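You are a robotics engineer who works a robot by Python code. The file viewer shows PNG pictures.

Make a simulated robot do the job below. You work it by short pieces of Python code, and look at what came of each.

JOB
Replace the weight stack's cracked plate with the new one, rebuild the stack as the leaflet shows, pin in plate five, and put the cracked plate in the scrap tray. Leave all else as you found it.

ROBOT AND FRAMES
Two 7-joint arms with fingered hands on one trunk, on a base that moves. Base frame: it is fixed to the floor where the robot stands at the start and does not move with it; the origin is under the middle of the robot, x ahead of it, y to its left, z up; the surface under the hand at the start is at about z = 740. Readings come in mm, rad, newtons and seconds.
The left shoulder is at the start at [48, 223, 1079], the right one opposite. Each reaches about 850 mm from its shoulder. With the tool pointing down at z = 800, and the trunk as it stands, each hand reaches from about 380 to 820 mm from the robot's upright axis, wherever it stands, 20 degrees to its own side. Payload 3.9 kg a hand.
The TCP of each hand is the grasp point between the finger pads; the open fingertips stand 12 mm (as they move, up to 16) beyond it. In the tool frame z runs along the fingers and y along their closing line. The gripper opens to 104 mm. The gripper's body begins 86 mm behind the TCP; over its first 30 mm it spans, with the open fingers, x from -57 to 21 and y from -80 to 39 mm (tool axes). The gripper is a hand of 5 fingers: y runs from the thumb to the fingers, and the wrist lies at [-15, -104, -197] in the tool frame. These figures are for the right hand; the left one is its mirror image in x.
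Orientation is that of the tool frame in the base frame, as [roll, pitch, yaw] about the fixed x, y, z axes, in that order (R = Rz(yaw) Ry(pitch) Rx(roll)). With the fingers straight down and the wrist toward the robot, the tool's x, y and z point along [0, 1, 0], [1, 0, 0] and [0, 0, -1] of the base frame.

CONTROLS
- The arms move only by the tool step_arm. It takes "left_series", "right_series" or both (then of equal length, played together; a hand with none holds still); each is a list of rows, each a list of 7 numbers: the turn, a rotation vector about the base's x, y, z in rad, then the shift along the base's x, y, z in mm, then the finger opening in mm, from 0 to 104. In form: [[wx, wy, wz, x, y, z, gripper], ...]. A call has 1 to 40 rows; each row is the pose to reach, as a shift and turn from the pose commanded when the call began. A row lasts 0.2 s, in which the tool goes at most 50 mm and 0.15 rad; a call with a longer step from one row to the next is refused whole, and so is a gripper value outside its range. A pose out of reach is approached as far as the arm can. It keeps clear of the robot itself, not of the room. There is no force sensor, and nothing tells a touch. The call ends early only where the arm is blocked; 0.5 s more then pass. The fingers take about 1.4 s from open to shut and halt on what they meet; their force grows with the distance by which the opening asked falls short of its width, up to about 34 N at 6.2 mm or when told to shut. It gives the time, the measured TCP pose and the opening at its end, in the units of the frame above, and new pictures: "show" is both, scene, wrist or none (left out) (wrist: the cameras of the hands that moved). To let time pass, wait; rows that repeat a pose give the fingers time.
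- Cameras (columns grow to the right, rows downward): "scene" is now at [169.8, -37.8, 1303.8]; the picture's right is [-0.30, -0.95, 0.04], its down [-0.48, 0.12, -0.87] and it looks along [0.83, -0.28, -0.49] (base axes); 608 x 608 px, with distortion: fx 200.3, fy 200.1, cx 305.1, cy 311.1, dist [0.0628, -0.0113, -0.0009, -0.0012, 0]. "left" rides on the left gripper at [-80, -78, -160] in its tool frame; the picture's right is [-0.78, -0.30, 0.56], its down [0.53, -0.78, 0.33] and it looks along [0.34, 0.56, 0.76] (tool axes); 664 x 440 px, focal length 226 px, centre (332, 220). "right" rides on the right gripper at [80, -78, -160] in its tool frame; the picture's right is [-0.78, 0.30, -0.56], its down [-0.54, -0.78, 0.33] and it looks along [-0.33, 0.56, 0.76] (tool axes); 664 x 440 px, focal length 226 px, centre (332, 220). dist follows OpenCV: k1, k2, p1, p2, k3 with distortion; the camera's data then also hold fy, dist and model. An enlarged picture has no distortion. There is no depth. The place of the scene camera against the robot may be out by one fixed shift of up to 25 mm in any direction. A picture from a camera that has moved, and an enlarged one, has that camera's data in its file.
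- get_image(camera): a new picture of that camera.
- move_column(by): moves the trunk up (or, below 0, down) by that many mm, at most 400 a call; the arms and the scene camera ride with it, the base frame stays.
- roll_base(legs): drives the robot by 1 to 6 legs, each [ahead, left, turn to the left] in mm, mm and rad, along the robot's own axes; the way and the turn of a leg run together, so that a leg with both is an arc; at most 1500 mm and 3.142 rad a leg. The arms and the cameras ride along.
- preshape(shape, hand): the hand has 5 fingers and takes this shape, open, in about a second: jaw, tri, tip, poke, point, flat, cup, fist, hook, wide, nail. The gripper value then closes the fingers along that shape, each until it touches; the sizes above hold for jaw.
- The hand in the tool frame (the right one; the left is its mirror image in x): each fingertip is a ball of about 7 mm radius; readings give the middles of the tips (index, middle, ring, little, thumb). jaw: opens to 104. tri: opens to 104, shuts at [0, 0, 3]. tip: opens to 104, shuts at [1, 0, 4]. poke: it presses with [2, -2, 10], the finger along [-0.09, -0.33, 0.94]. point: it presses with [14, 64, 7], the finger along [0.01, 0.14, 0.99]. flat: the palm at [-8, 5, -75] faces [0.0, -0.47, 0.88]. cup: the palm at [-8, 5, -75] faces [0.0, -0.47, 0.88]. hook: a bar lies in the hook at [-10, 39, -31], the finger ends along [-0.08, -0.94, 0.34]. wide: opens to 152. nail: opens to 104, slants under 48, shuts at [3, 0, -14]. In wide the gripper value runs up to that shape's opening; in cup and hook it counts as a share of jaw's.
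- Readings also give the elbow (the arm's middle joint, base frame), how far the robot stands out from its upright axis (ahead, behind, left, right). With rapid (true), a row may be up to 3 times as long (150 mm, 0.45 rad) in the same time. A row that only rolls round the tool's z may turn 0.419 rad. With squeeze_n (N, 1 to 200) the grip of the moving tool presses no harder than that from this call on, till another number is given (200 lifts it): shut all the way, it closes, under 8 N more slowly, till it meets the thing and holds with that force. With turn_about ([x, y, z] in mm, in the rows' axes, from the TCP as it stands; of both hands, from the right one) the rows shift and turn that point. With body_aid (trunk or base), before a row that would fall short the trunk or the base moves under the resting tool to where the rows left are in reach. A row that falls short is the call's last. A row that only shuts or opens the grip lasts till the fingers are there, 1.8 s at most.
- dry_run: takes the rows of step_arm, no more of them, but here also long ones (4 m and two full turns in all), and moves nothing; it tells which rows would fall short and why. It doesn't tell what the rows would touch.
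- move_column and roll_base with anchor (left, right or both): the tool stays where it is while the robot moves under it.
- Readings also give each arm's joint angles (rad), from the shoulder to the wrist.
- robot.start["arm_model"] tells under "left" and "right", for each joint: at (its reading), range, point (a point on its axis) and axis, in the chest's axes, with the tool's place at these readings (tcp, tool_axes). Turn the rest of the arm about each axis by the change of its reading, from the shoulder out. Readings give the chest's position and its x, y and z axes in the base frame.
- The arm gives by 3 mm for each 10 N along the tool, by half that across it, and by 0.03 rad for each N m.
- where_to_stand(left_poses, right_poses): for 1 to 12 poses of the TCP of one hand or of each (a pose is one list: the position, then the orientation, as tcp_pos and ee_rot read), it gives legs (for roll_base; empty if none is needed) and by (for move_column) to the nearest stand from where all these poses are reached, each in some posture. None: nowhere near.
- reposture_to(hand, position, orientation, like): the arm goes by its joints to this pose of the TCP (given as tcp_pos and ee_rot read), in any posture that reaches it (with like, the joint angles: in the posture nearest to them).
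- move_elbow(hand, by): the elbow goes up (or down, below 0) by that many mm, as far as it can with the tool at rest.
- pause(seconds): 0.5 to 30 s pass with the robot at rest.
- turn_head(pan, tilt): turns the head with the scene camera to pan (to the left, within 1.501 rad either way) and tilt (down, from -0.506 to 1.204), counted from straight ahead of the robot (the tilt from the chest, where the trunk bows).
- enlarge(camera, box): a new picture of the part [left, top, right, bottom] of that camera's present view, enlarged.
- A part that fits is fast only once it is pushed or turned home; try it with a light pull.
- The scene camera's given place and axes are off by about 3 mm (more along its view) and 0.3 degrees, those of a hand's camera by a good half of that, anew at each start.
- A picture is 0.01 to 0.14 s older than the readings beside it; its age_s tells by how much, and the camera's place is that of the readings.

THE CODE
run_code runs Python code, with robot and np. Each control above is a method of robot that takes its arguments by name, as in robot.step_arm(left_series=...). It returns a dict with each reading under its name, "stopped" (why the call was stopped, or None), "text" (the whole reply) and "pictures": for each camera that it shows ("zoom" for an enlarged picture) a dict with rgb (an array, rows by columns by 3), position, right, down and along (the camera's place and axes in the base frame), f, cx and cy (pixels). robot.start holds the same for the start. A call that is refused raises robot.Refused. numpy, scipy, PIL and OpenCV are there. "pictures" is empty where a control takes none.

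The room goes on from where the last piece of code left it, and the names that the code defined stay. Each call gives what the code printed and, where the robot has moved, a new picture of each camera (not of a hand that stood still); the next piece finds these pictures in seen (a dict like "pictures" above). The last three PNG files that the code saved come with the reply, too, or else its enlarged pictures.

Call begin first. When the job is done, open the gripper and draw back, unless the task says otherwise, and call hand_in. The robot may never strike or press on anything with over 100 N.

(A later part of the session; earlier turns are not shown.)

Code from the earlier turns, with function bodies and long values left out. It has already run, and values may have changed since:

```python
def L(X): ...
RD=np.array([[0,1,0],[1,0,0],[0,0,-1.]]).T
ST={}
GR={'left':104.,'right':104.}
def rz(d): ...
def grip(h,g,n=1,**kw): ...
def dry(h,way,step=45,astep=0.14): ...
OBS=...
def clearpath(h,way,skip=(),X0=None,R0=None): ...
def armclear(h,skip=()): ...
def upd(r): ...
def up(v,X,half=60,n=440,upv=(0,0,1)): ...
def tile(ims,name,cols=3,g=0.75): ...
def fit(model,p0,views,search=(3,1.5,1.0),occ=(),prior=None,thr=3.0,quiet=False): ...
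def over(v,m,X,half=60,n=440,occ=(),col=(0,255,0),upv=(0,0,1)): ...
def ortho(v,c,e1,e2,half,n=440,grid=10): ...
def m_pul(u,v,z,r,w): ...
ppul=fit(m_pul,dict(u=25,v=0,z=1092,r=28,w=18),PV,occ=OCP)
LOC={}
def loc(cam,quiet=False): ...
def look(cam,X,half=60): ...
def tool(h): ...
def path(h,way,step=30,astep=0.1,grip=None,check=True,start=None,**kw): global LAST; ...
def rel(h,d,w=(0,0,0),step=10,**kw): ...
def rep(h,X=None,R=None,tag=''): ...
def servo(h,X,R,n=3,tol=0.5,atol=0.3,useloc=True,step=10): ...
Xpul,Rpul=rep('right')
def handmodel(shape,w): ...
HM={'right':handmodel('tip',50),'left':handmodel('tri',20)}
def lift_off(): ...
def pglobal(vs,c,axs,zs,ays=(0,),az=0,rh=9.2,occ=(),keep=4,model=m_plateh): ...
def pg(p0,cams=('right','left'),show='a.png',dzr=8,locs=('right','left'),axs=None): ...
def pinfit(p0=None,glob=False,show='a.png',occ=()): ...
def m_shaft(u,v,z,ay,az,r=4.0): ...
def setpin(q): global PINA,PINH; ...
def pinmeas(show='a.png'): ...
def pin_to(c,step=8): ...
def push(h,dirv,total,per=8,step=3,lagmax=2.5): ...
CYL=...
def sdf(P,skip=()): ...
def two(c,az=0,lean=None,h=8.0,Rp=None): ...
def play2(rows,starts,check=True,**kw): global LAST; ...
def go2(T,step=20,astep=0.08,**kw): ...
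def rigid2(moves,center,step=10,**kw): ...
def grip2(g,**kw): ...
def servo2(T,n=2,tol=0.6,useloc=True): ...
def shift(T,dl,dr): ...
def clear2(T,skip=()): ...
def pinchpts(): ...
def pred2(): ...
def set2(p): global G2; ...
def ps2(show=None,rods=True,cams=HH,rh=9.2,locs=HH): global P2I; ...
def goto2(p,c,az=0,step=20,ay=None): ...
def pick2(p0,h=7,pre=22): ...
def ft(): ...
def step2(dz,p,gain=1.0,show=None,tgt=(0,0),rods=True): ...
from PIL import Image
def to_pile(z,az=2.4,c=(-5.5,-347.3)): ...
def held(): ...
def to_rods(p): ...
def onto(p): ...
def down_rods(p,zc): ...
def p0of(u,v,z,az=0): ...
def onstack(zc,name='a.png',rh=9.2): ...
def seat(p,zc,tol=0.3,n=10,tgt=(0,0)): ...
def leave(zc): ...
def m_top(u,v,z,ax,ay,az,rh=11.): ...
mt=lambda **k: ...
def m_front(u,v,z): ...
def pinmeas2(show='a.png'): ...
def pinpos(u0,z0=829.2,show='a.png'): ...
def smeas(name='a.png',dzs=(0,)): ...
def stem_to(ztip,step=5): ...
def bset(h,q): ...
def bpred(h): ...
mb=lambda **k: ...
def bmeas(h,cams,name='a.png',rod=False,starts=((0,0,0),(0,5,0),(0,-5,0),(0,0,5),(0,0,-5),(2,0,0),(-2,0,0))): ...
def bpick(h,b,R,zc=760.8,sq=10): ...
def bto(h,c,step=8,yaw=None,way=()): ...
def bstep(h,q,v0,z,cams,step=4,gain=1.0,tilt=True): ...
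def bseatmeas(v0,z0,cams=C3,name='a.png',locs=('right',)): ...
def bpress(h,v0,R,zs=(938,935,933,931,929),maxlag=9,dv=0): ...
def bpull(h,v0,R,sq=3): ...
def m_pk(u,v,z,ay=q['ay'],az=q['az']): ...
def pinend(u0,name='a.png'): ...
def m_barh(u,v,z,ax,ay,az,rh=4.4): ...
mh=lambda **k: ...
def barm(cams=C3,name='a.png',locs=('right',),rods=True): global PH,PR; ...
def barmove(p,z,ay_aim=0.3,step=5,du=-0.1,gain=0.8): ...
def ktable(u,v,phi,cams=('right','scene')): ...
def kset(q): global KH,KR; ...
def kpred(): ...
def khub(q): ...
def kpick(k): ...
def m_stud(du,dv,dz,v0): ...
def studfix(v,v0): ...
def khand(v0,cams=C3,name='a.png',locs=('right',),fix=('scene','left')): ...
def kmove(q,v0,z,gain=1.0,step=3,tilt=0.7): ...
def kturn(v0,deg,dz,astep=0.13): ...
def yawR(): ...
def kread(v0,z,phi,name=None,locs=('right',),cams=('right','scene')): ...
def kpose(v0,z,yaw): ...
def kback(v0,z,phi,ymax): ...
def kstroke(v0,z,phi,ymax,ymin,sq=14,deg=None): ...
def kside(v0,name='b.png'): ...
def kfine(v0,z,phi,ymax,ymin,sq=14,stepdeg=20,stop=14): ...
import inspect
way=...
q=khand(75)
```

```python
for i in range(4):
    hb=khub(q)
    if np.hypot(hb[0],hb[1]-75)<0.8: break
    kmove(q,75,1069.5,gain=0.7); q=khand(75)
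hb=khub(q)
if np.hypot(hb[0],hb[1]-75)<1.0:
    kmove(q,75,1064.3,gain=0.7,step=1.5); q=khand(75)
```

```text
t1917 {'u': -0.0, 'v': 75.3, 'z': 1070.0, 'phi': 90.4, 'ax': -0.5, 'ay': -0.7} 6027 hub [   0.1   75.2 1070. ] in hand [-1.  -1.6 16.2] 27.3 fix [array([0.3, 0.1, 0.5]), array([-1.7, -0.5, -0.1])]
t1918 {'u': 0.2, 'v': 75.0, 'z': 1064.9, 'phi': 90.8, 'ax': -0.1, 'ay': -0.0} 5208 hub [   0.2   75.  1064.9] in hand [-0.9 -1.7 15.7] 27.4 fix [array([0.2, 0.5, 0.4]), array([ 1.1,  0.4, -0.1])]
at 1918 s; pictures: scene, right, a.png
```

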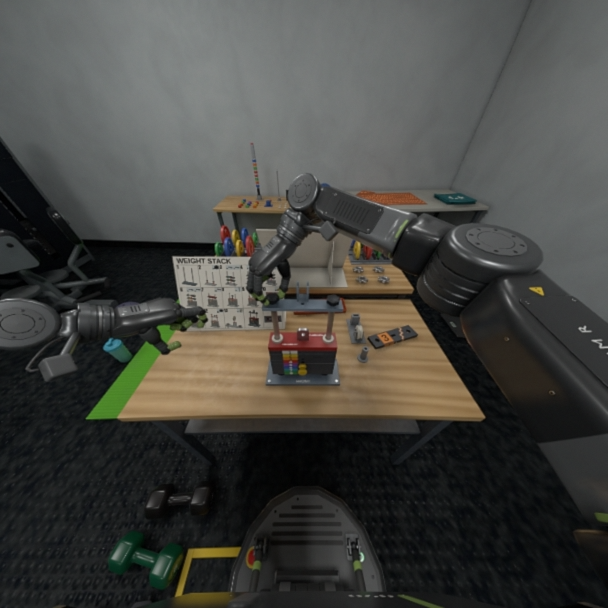

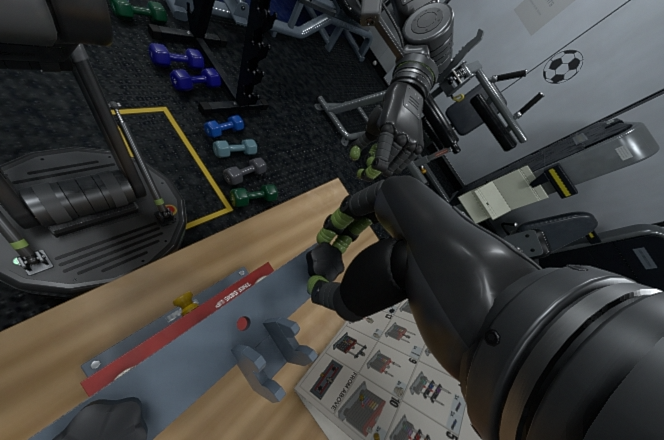

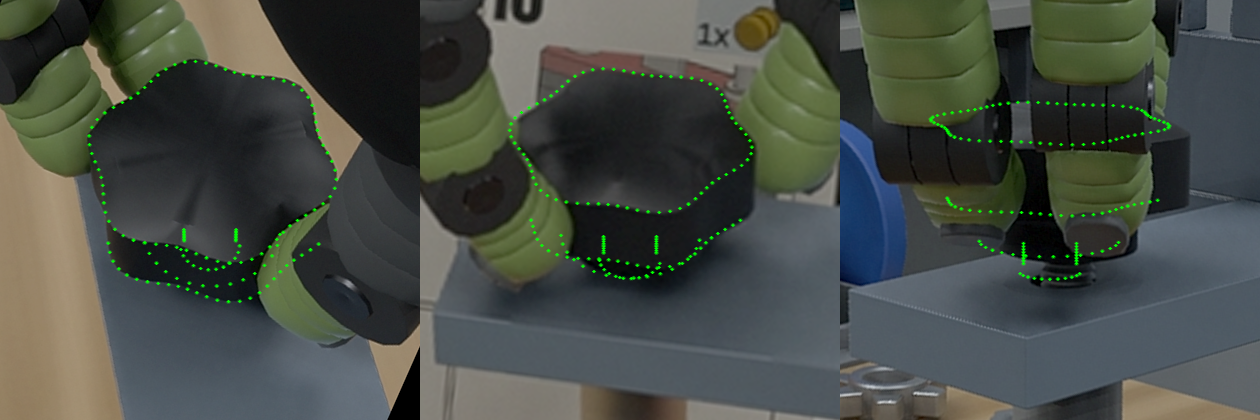

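```python
print(kturn(75,-120,-0.9), yawR())
q=khand(75,fix=(),name=None); z0=q['z']
rel('right',(0,0,4),step=2); q=khand(75,fix=(),name='a.png'); print('rise',q['z']-z0, tool('right')[0])
rel('right',(0,0,-4),step=2)
```

```text
True -0.023083522469175416
t1922 {'u': 0.0, 'v': 74.8, 'z': 1064.6, 'phi': -27.0, 'ax': -2.4, 'ay': -1.1} 4553 hub [   0.3   74.3 1064.6] in hand [-0.4 -2.1 15.4] 26.3 fix []
t1922 {'u': 0.2, 'v': 74.8, 'z': 1064.6, 'phi': -27.4, 'ax': -3.0, 'ay': -0.5} 4427 hub [   0.3   74.1 1064.6] in hand [-0.5 -2.2 15.7] 26.0 fix []
rise -0.01710410059104106 [   1.6   74.9 1080.3]
at 1923 s; pictures: scene, right, a.png
```

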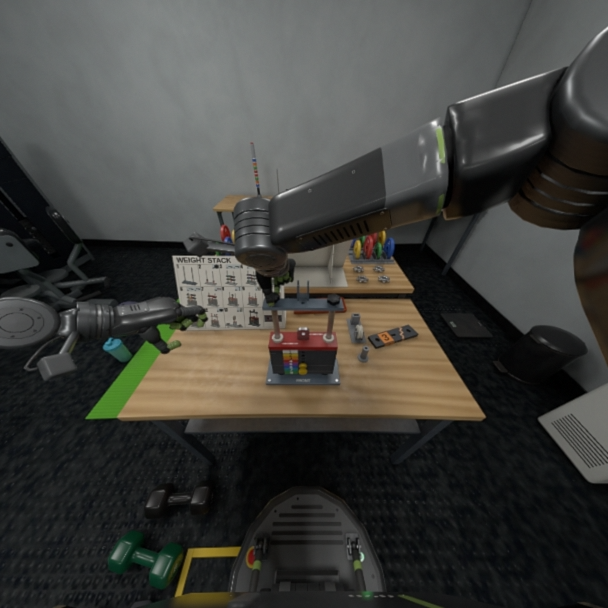

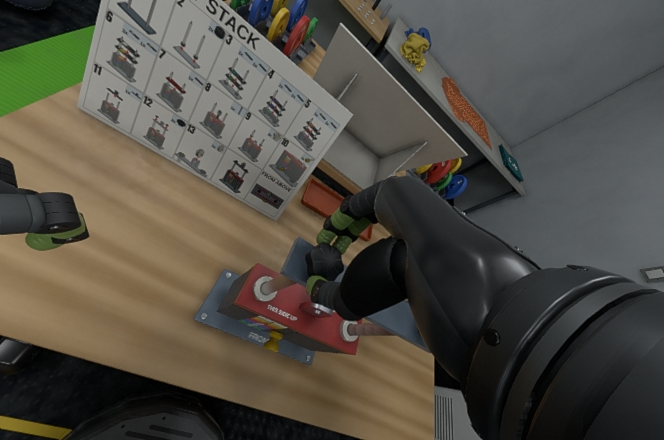

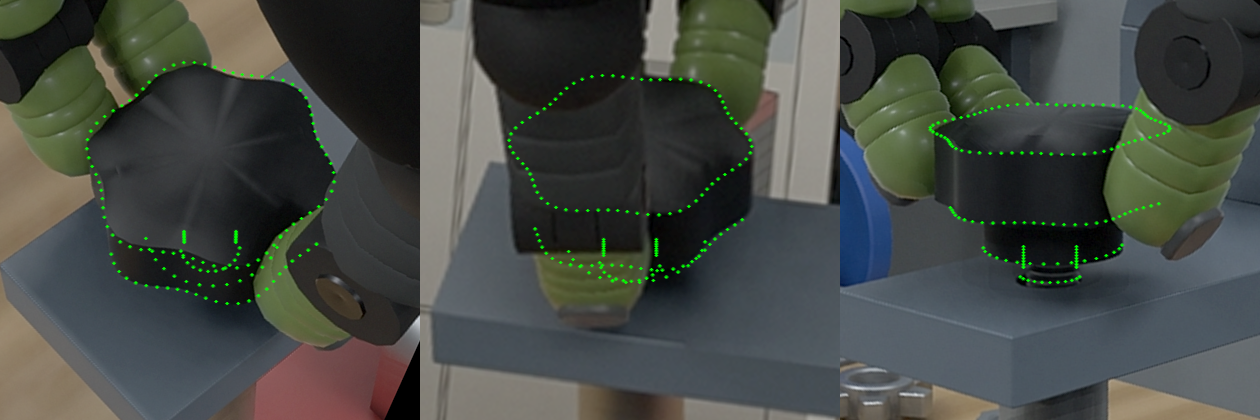

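```python
kz,kphi=1064.6,-27.4; tot=-118
for i in range(3):
    k2=kstroke(75,kz,kphi,ymax=128,ymin=-2)
    if k2 is None: break
    kz,kphi=k2['z'],(k2['phi']+30)%60-30
    print(armclear('right'),L(ST['right_elbow']))
```

```text
t1935 start phi -27 z 1064.97 | hand 123 -> 3 (asked -120) | knob turned -117 z 1064.86 | w 24.2 22.8
(151, 'fork') [-198.2 -219.4 1374.2]
t1948 start phi -25 z 1064.85 | hand 126 -> 5 (asked -120) | knob turned -118 z 1064.18 | w 24.8 23.5
(152, 'fork') [-201.4 -224.8 1370.5]
t1960 start phi -23 z 1064.52 | hand 127 -> 7 (asked -120) | knob turned -118 z 1063.89 | w 25.6 22.9
(151, 'fork') [-203.9 -223.9 1382.2]
at 1960 s; pictures: scene, right, a.png
```

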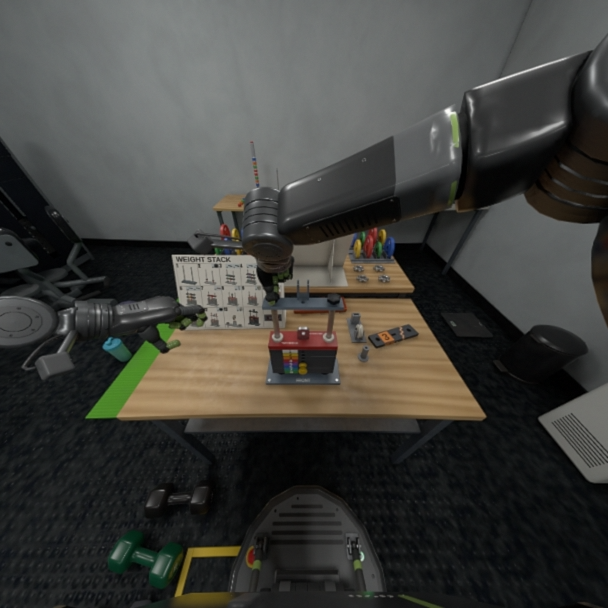

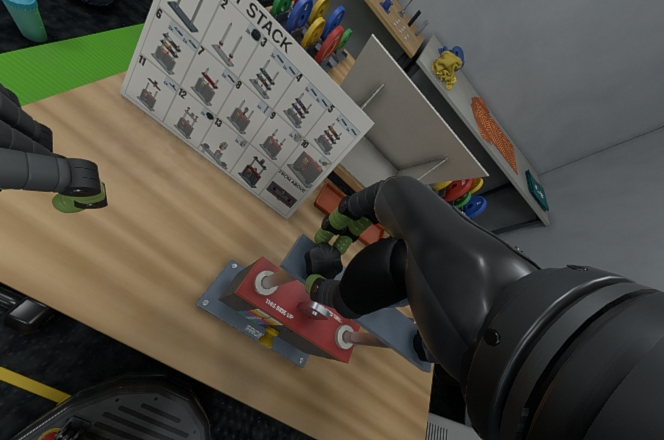

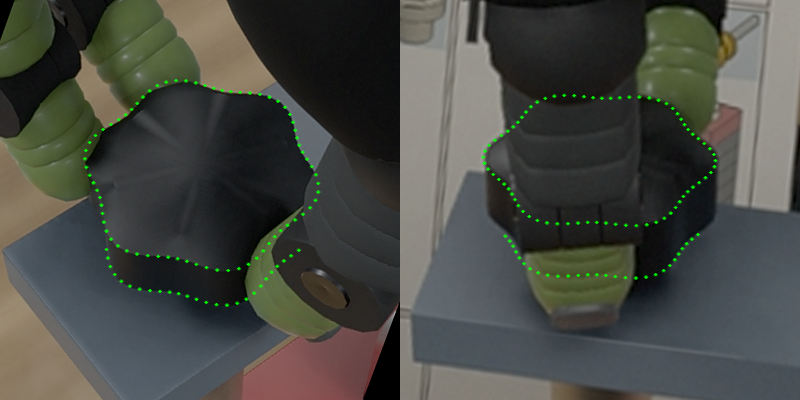

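```python
tot=471
for i in range(6):
    p0=kphi
    k2=kstroke(75,kz,kphi,ymax=132,ymin=-2)
    if k2 is None: break
    tot+=p0-k2['phi']
    kz,kphi=k2['z'],(k2['phi']+30)%60-30
    if kz<1061.3: break
print(tot,kz,kphi)
```

```text
t1973 start phi -21 z 1063.73 | hand 129 -> 9 (asked -120) | knob turned -118 z 1063.60 | w 23.9 23.3
t1984 start phi -19 z 1062.96 | hand 131 -> 11 (asked -120) | knob turned -119 z 1063.00 | w 25.2 22.8
t1993 start phi -18 z 1063.75 | hand 72 -> -2 (asked -74) | knob turned -73 z 1063.06 | w 24.7 23.9
t2006 start phi 29 z 1062.95 | hand 118 -> -1 (asked -120) | knob turned -117 z 1062.63 | w 24.5 24.9
t2019 start phi -28 z 1062.41 | hand 122 -> 2 (asked -120) | knob turned -116 z 1062.13 | w 24.0 24.8
t2032 start phi -25 z 1062.07 | hand 125 -> 5 (asked -120) | knob turned -118 z 1061.71 | w 24.7 25.0
1132.7125875058903 1061.708243530443 -22.530552415846216
at 2032 s; pictures: scene, right, a.png
```

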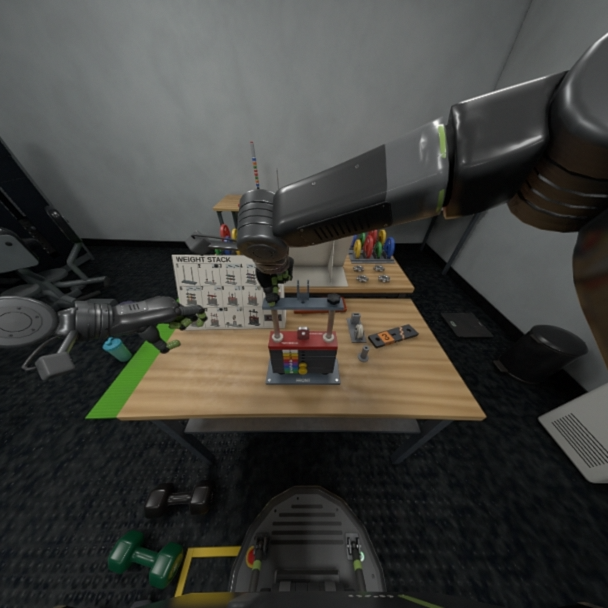

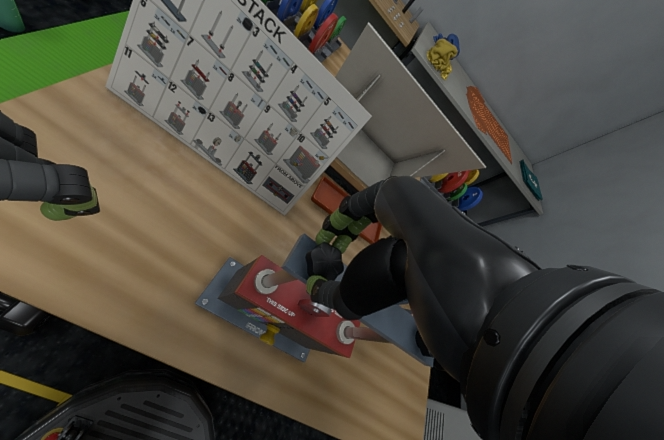

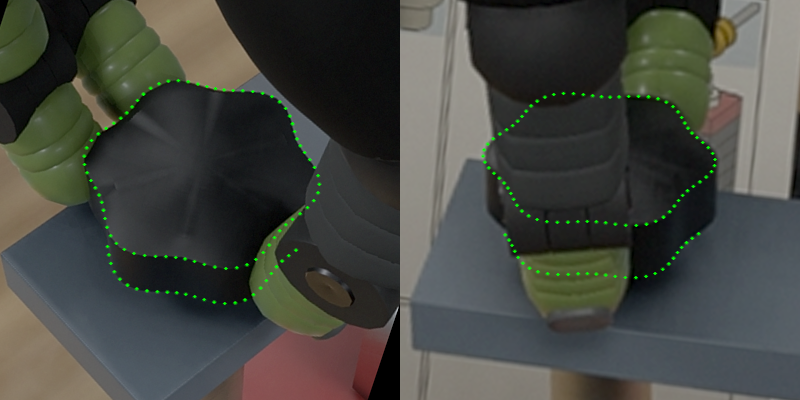

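```python
p0=kphi
k2=kstroke(75,kz,kphi,ymax=132,ymin=-2); tot+=p0-k2['phi']; kz,kphi=k2['z'],(k2['phi']+30)%60-30
for i in range(3):
    p0=kphi
    k2,tight=kfine(75,kz,kphi,132,-2); tot+=p0-k2['phi']; kz,kphi=k2['z'],(k2['phi']+30)%60-30
    print('total',tot,'z',kz,'phi',kphi,tight)
    if tight: break
```

```text
t2044 start phi -23 z 1061.33 | hand 127 -> 7 (asked -120) | knob turned -118 z 1061.30 | w 25.0 23.3
  asked -20 hand -19.8 knob -16.7 z 1061.13 w 22.7
  asked -40 hand -39.8 knob -35.8 z 1061.80 w 22.8
  asked -60 hand -59.9 knob -56.1 z 1061.88 w 23.7
  asked -80 hand -80.0 knob -76.9 z 1061.59 w 23.6
  asked -100 hand -99.7 knob -96.5 z 1060.90 w 22.4
  asked -120 hand -119.8 knob -114.9 z 1060.82 w 22.6
total 1367.767530210555 z 1060.8183098445718 phi -17.585495120510785 False
  asked -20 hand -19.7 knob -16.8 z 1061.30 w 27.4
  asked -40 hand -39.9 knob -39.0 z 1060.77 w 27.3
  asked -60 hand -59.9 knob -57.5 z 1060.47 w 27.4
total 1425.8042486607187 z 1060.4688662251426 phi -15.622213570674546 False
  asked -20 hand -19.7 knob -14.9 z 1061.20 w 24.0
  asked -40 hand -39.9 knob -35.0 z 1060.54 w 23.1
  asked -60 hand -59.8 knob -51.9 z 1060.45 w 22.2
total 1478.489116245202 z 1060.4498805050316 phi -8.307081155157832 False
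at 2080 s; pictures: scene, right, a.png
```

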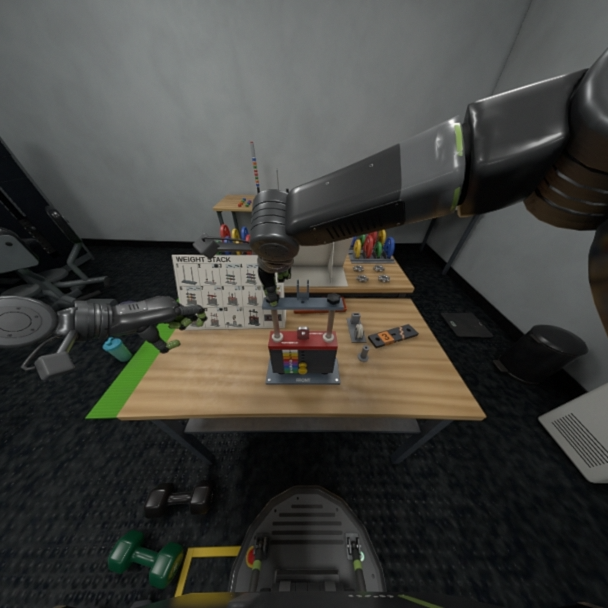

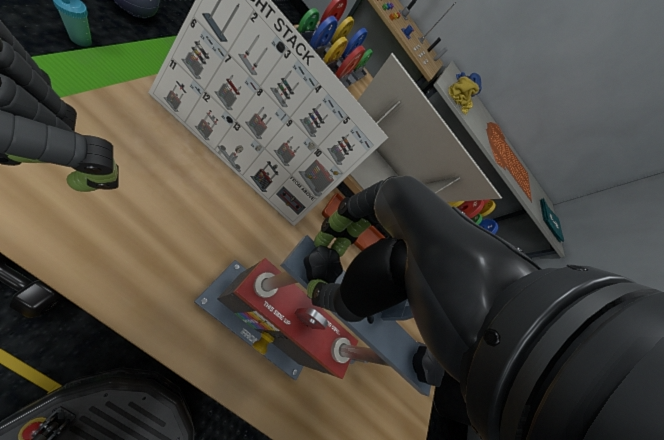

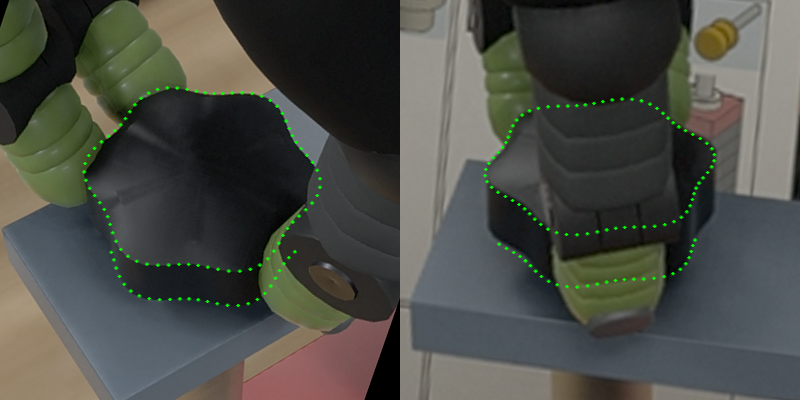

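```python
for i in range(2):
    p0=kphi
    k2,tight=kfine(75,kz,kphi,132,-2); tot+=p0-k2['phi']; kz,kphi=k2['z'],(k2['phi']+30)%60-30
    print('total',tot,'z',kz,'phi',kphi,tight)
    if tight: break
```

```text
asked -20 hand -19.8 knob -8.6 z 1061.15 w 24.0
  asked -40 hand -39.6 knob -20.6 z 1061.09 w 23.5
total 1498.972620324488 z 1061.0911102929672 phi -28.79058523444369 True
at 2089 s; pictures: scene, right, a.png
```

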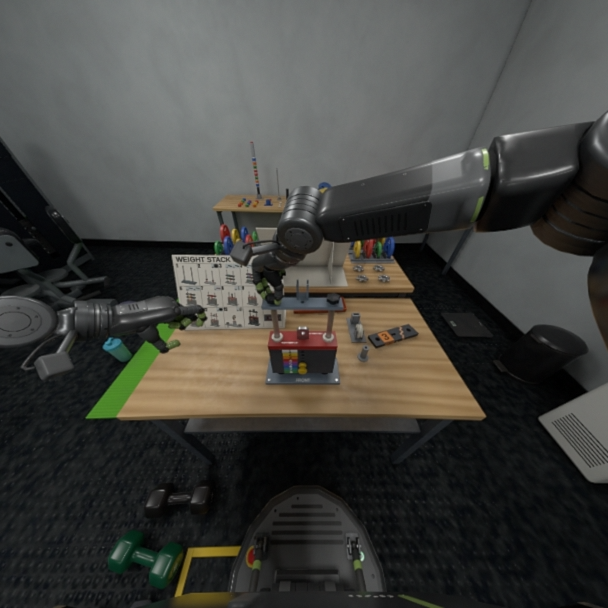

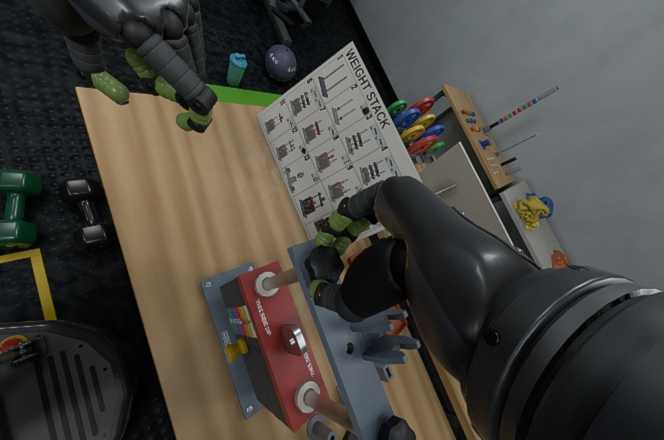

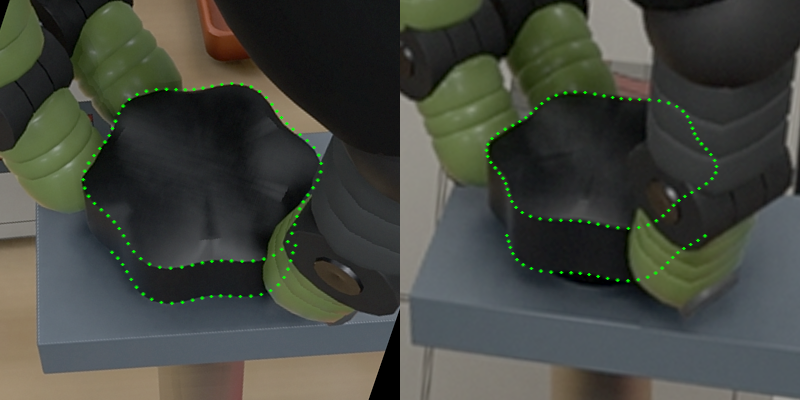

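```python
for i in range(3):
    p0=kphi
    k2,tight=kfine(75,kz,kphi,125,-2,sq=24); d=p0-k2['phi']; tot+=d; kz,kphi=k2['z'],(k2['phi']+30)%60-30
    print('total',tot,'z',kz,'phi',kphi,tight)
    if d<5: break
```

```text
asked -20 hand -19.7 knob -2.4 z 1060.73 w 20.1
total 1501.214946433885 z 1060.7261289245896 phi 28.967088656159277 True
at 2097 s; pictures: scene, right, a.png
```

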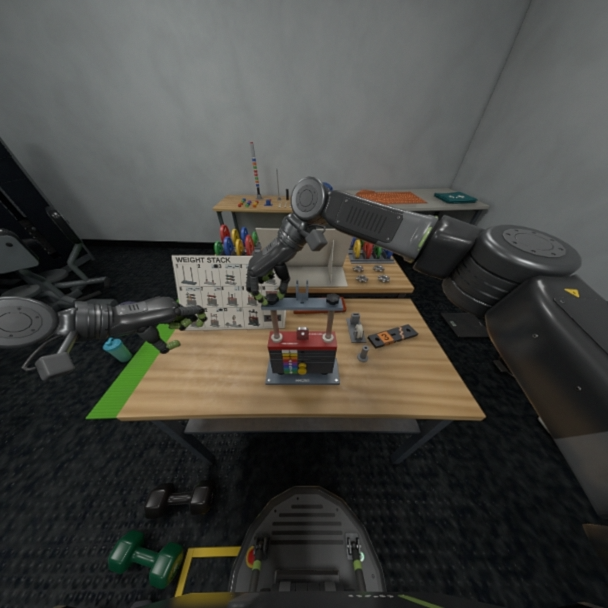

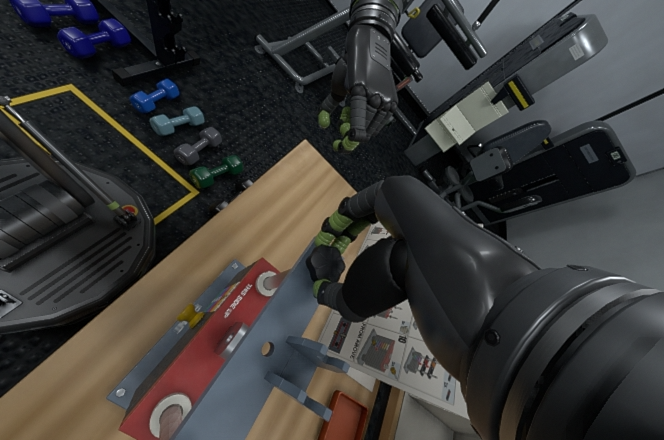

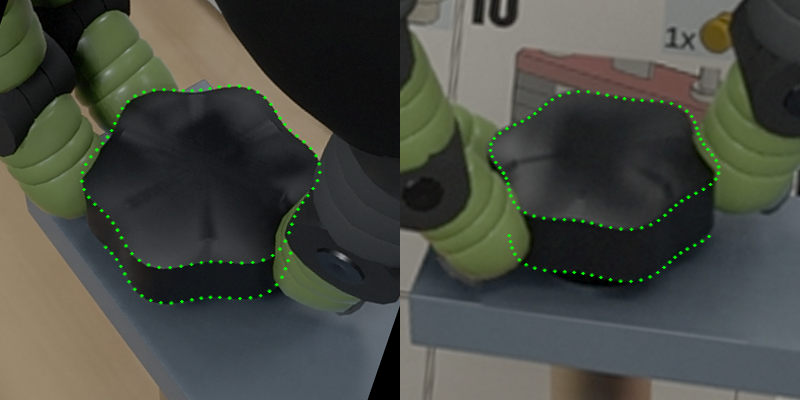

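```python
grip('right',52); print(rel('right',(0,0,60),step=10))
OBS['kL']=((-18,18),(57,93),(1060,1081)); CYL['kL']=(0,75,18,1081)
way=[(np.array([-10,-80,1145.]),rz(60)@RD),(np.array([60,-225,1100.]),rz(20)@RD)]
print(clearpath('right',way)); print(path('right',way,step=30))
```

```text
True
(25, 'fork', (0, -22, 4))
True
at 2104 s; pictures: scene, right
```

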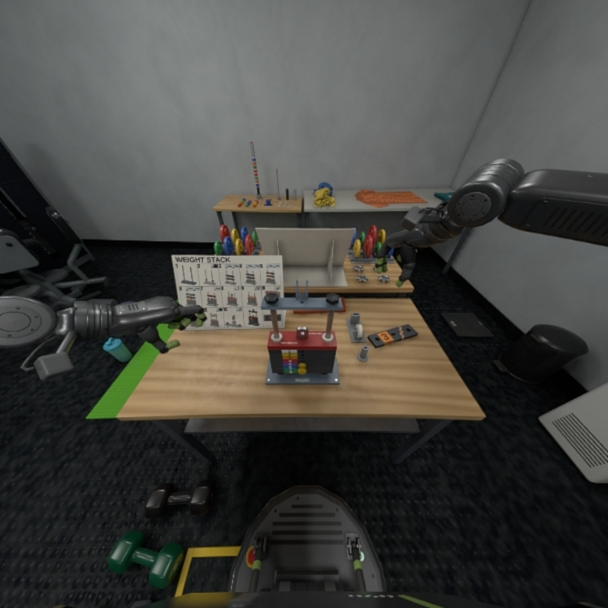

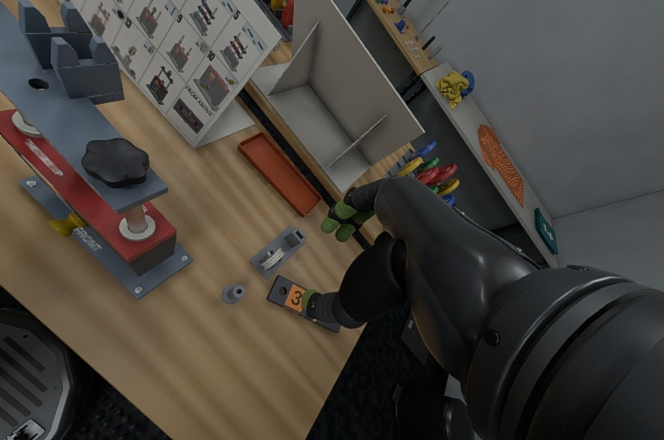

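```python
loc('left',True); loc('right',True)
v1=look('left',(0,75,1066),28); v2=look('right',(0,-75,1066),28); v3=look('right',(25,0,1085),40)
tile([up(v1,(0,75,1066),28,420),up(v2,(0,-75,1066),28,420),up(v3,(25,0,1085),40,420)],'a.png',3)
r=robot.enlarge(camera='scene',box=[165,240,295,370]); Image.fromarray(r['pictures']['zoom']['rgb']).resize((1100,1100),Image.LANCZOS).save('b.png')
Image.fromarray(robot.get_image(camera='left')['pictures']['left']['rgb']).save('c.png')
```

```text
at 2104 s; pictures: a.png, b.png, c.png
```

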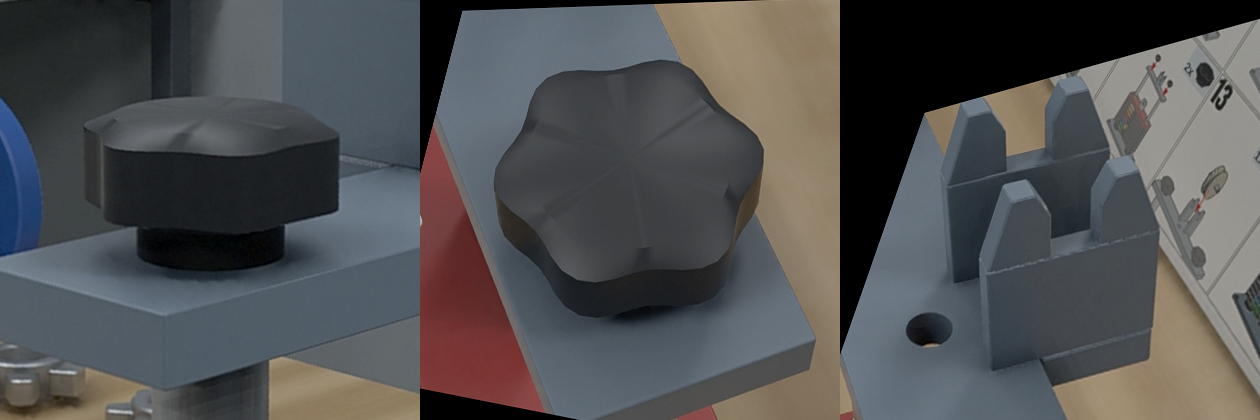

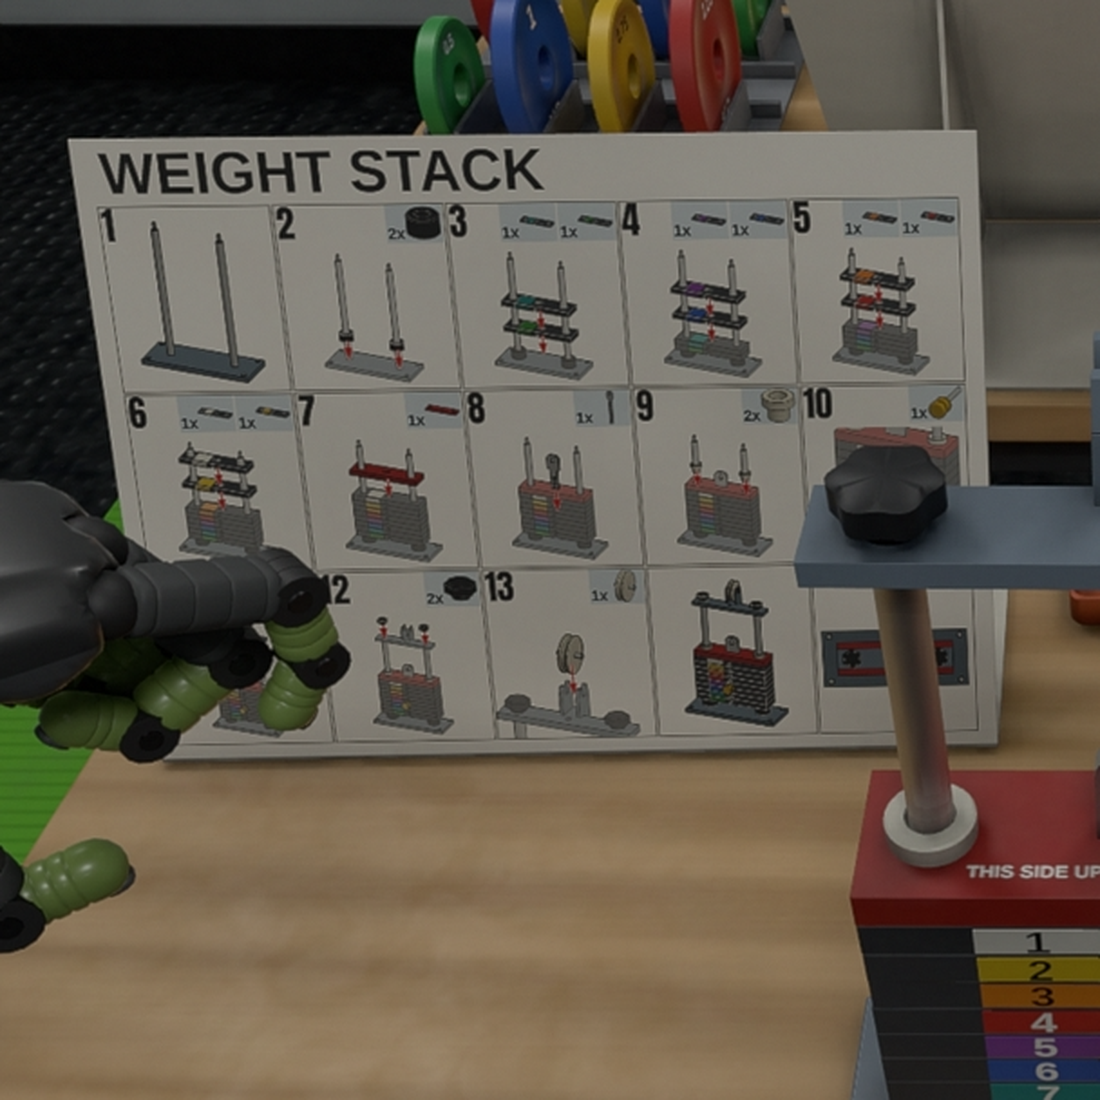

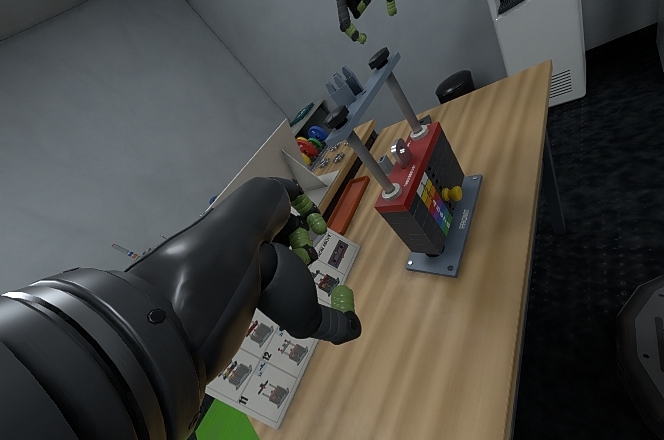

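```python
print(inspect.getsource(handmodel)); 
r=upd(robot.preshape(shape='tip',hand='right')); GR['right']=104; grip('right',78); HM['right']=handmodel('tip',78)
way=[(np.array([150,-225,950.]),RD),(np.array([160.5,-224.9,850.]),RD)]
print(clearpath('right',way)); dry('right',way+[(np.array([160.5,-224.9,782.]),RD)])
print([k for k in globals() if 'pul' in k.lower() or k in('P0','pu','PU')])
```

```text
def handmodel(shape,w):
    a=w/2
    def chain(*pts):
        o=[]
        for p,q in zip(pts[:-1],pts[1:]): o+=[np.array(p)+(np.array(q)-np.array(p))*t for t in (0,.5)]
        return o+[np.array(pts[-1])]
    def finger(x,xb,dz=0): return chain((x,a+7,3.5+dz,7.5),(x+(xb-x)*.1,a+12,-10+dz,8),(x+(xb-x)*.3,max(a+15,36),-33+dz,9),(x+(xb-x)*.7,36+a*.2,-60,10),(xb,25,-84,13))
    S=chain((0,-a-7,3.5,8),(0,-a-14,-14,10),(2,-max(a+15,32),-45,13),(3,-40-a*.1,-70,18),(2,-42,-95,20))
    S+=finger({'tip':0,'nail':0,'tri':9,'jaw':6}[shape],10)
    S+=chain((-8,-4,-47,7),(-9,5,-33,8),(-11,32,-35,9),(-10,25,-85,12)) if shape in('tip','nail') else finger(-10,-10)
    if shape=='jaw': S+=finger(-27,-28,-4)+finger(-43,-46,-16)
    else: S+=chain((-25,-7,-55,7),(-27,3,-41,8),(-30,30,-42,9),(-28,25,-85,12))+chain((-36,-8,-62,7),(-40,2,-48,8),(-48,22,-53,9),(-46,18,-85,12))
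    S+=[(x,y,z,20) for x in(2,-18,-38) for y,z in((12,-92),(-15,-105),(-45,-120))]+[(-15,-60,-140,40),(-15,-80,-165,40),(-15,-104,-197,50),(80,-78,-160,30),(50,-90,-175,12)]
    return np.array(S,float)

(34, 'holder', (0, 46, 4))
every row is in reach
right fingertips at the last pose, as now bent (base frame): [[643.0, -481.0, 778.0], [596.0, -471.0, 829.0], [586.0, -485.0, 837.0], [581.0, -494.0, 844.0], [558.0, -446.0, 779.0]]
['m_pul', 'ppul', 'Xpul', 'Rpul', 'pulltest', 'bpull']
at 2106 s; pictures: scene, right
```

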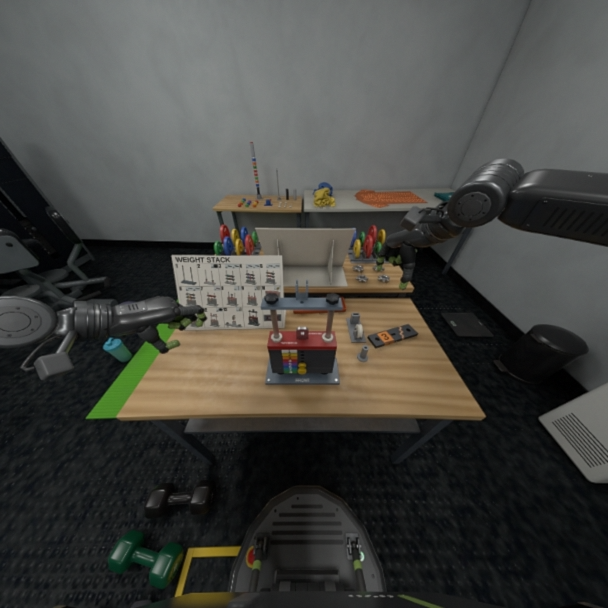

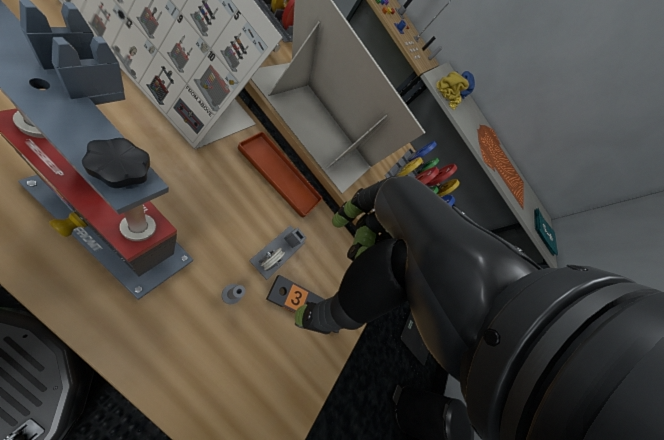

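```python
print(ppul,Xpul,Rpul)
print(path('right',way,step=25)); print(armclear('right'),L(ST['right_elbow']))
loc('right')
c=np.array([160.5,-224.9,776.4]); vs=[look(k,c,45) for k in ('right','scene')]
p=fit(m_pul,dict(ppul,u=160.5,v=-224.9,z=776.4),vs,search=(3,1.5,1),prior=dict(r=.1,w=.1))
tile([over(w,m_pul(**p),c,45,500) for w in vs],'a.png',2)
```

```text
{'u': 24.833918235950772, 'v': -0.029301809915896263, 'z': 1091.3621085931336, 'r': 27.836509856536203, 'w': 14.570479292188512} [ 162.3 -224.   781.9] [[ 0.  1. -0.]
 [ 1. -0.  0.]
 [ 0. -0. -1.]]
True
(89, 'bar') [-173.9 -387.6 1183.6]
loc right n 8 e 0.92 sd [0.4 0.3 0.5] tcp [ 158.5 -226.   850.9] vs reading [ 0.1 -1.2  0.5]
{'u': 159.34, 'v': -224.73, 'z': 778.7, 'r': 27.82, 'w': 14.57} n 58 med 0.14 inl 0.76
at 2109 s; pictures: scene, right, a.png
```

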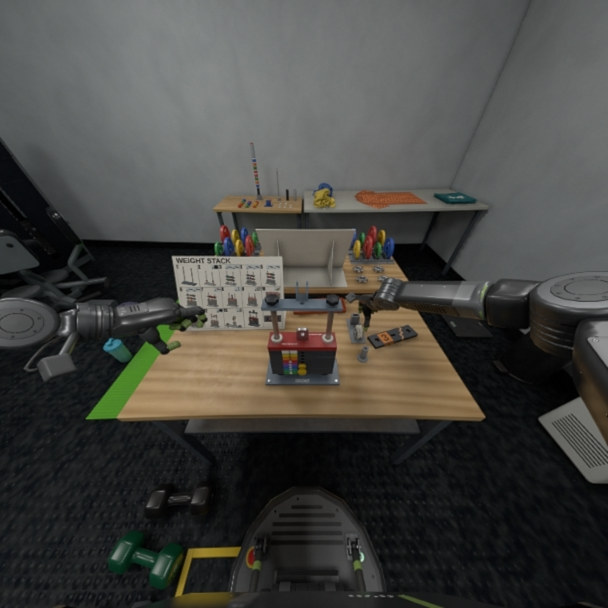

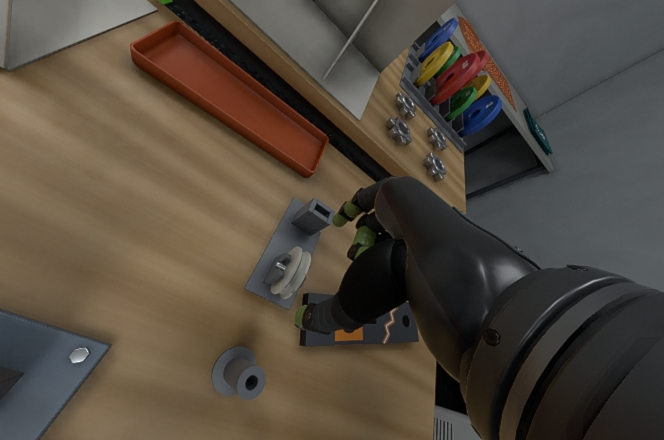

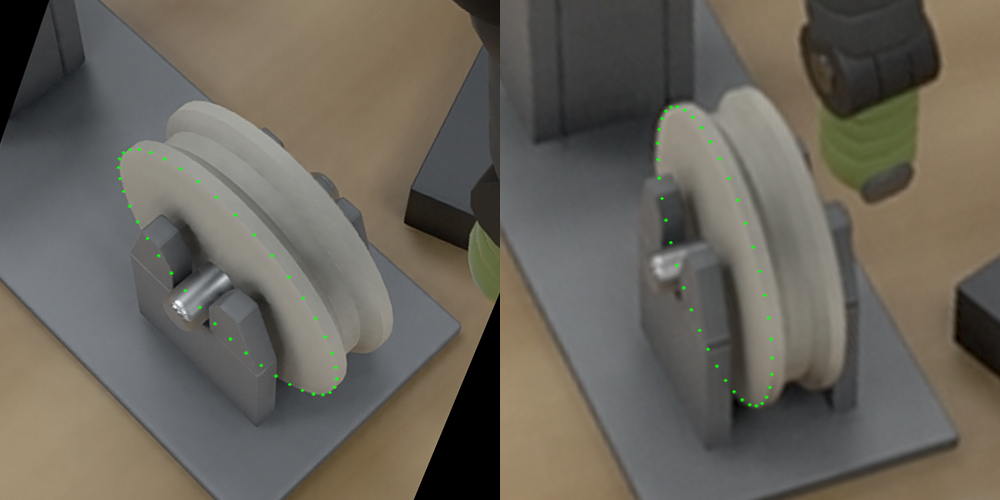

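```python
LOC.pop('right',None)
vs=[look(k,c,45) for k in ('right','scene')]
for v in vs:
    p=fit(m_pul,dict(ppul,u=160.5,v=-224.9,z=776.4),[v],search=(3,1.5,1),prior=dict(r=.05,w=.05,z=0.05))
vt=look('right',(345,-68,755),150); vt2=look('scene',(345,-68,755),150)
Image.fromarray(np.hstack([ortho(vt,(345,-70,760),(0,-1,0),(1,0,0),150,n=600,grid=20),ortho(vt2,(345,-70,760),(0,-1,0),(1,0,0),150,n=600,grid=20)])).save('b.png')
X=np.array([160.5,-224.9,815.]); path('right',[(X,RD)],step=10); rep('right',X,RD)
vs=[look(k,c,55) for k in ('right','scene')]
p=fit(m_pul,dict(ppul,u=160.5,v=-224.9,z=776.4),vs[:1],search=(3,1.5,1),prior=dict(r=.05,w=.05,z=.05))
tile([over(w,m_pul(**p),c+[0,0,10],55,500) for w in vs],'a.png',2); print(tool('right')[0])
```

```text
{'u': 160.45, 'v': -225.48, 'z': 776.4, 'r': 30.25, 'w': 14.57} n 27 med 0.30 inl 0.70
{'u': 161.37, 'v': -225.37, 'z': 776.4, 'r': 27.87, 'w': 14.57} n 33 med 0.31 inl 0.64
 right at [ 161.8 -225.   815.4] err [ 1.3 -0.1  0.4] rot [-0.1, -0.05, 0.11] grip 78.7
{'u': 160.73, 'v': -225.0, 'z': 776.4, 'r': 27.99, 'w': 14.57} n 37 med 0.08 inl 0.92
[ 161.8 -225.   815.4]
at 2111 s; pictures: scene, right, b.png, a.png
```

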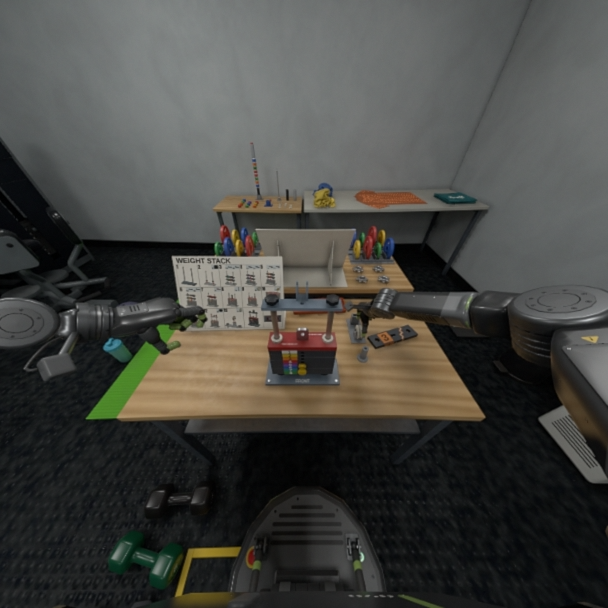

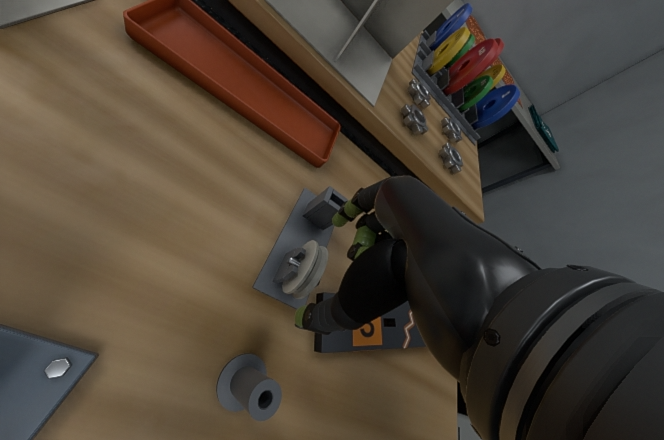

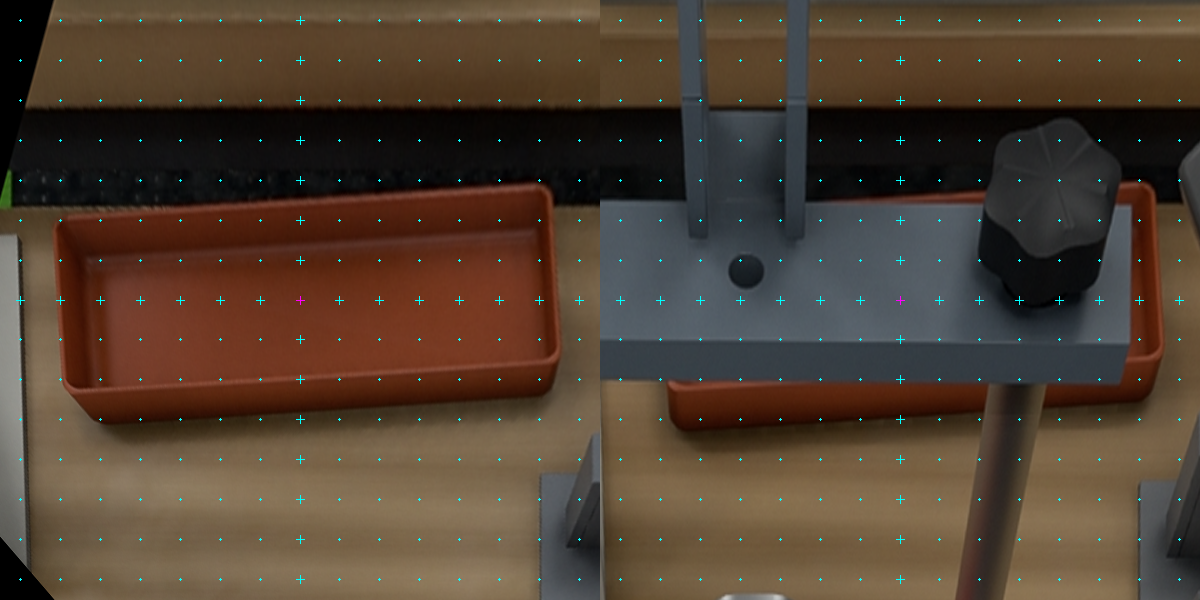

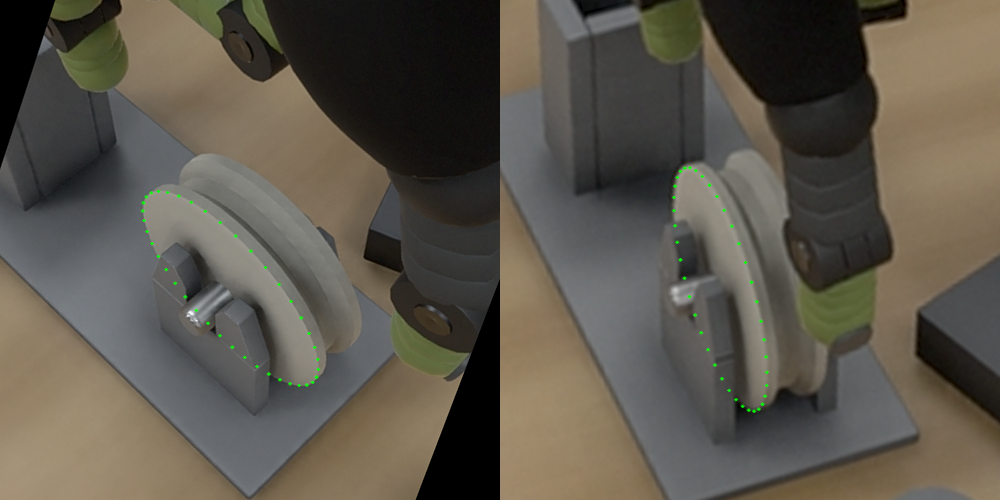

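```python
grip('right',74)
X=np.array([160.7,-225.0,795.]); path('right',[(X,RD)],step=7); servo('right',X,RD,n=1,tol=0.7,useloc=False)
X=np.array([160.7,-225.0,782.3]); path('right',[(X,RD)],step=5); servo('right',X,RD,n=2,tol=0.7,useloc=False)
vs=[look(k,c,50) for k in ('right','scene')]
p=fit(m_pul,dict(ppul,u=160.5,v=-224.9,z=776.4),vs[:1],search=(3,1.5,1),prior=dict(r=.05,w=.05,z=.05))
tile([over(w,m_pul(**p),c+[0,0,5],50,500) for w in vs],'a.png',2); print(tool('right')[0])
```

```text
servo0 right at [ 161.2 -225.5  794.4] err [ 0.5 -0.5 -0.6] rot [-0.1, 0.1, -0.25] grip 74.0
servo2 right at [ 161.2 -226.   783.8] err [ 0.5 -1.   1.5] rot [0.21, -0.33, 0.14] grip 74.0
{'u': 159.84, 'v': -225.51, 'z': 776.4, 'r': 27.93, 'w': 14.57} n 35 med 0.04 inl 0.97
[ 161.2 -226.   783.8]
at 2115 s; pictures: scene, right, a.png
```

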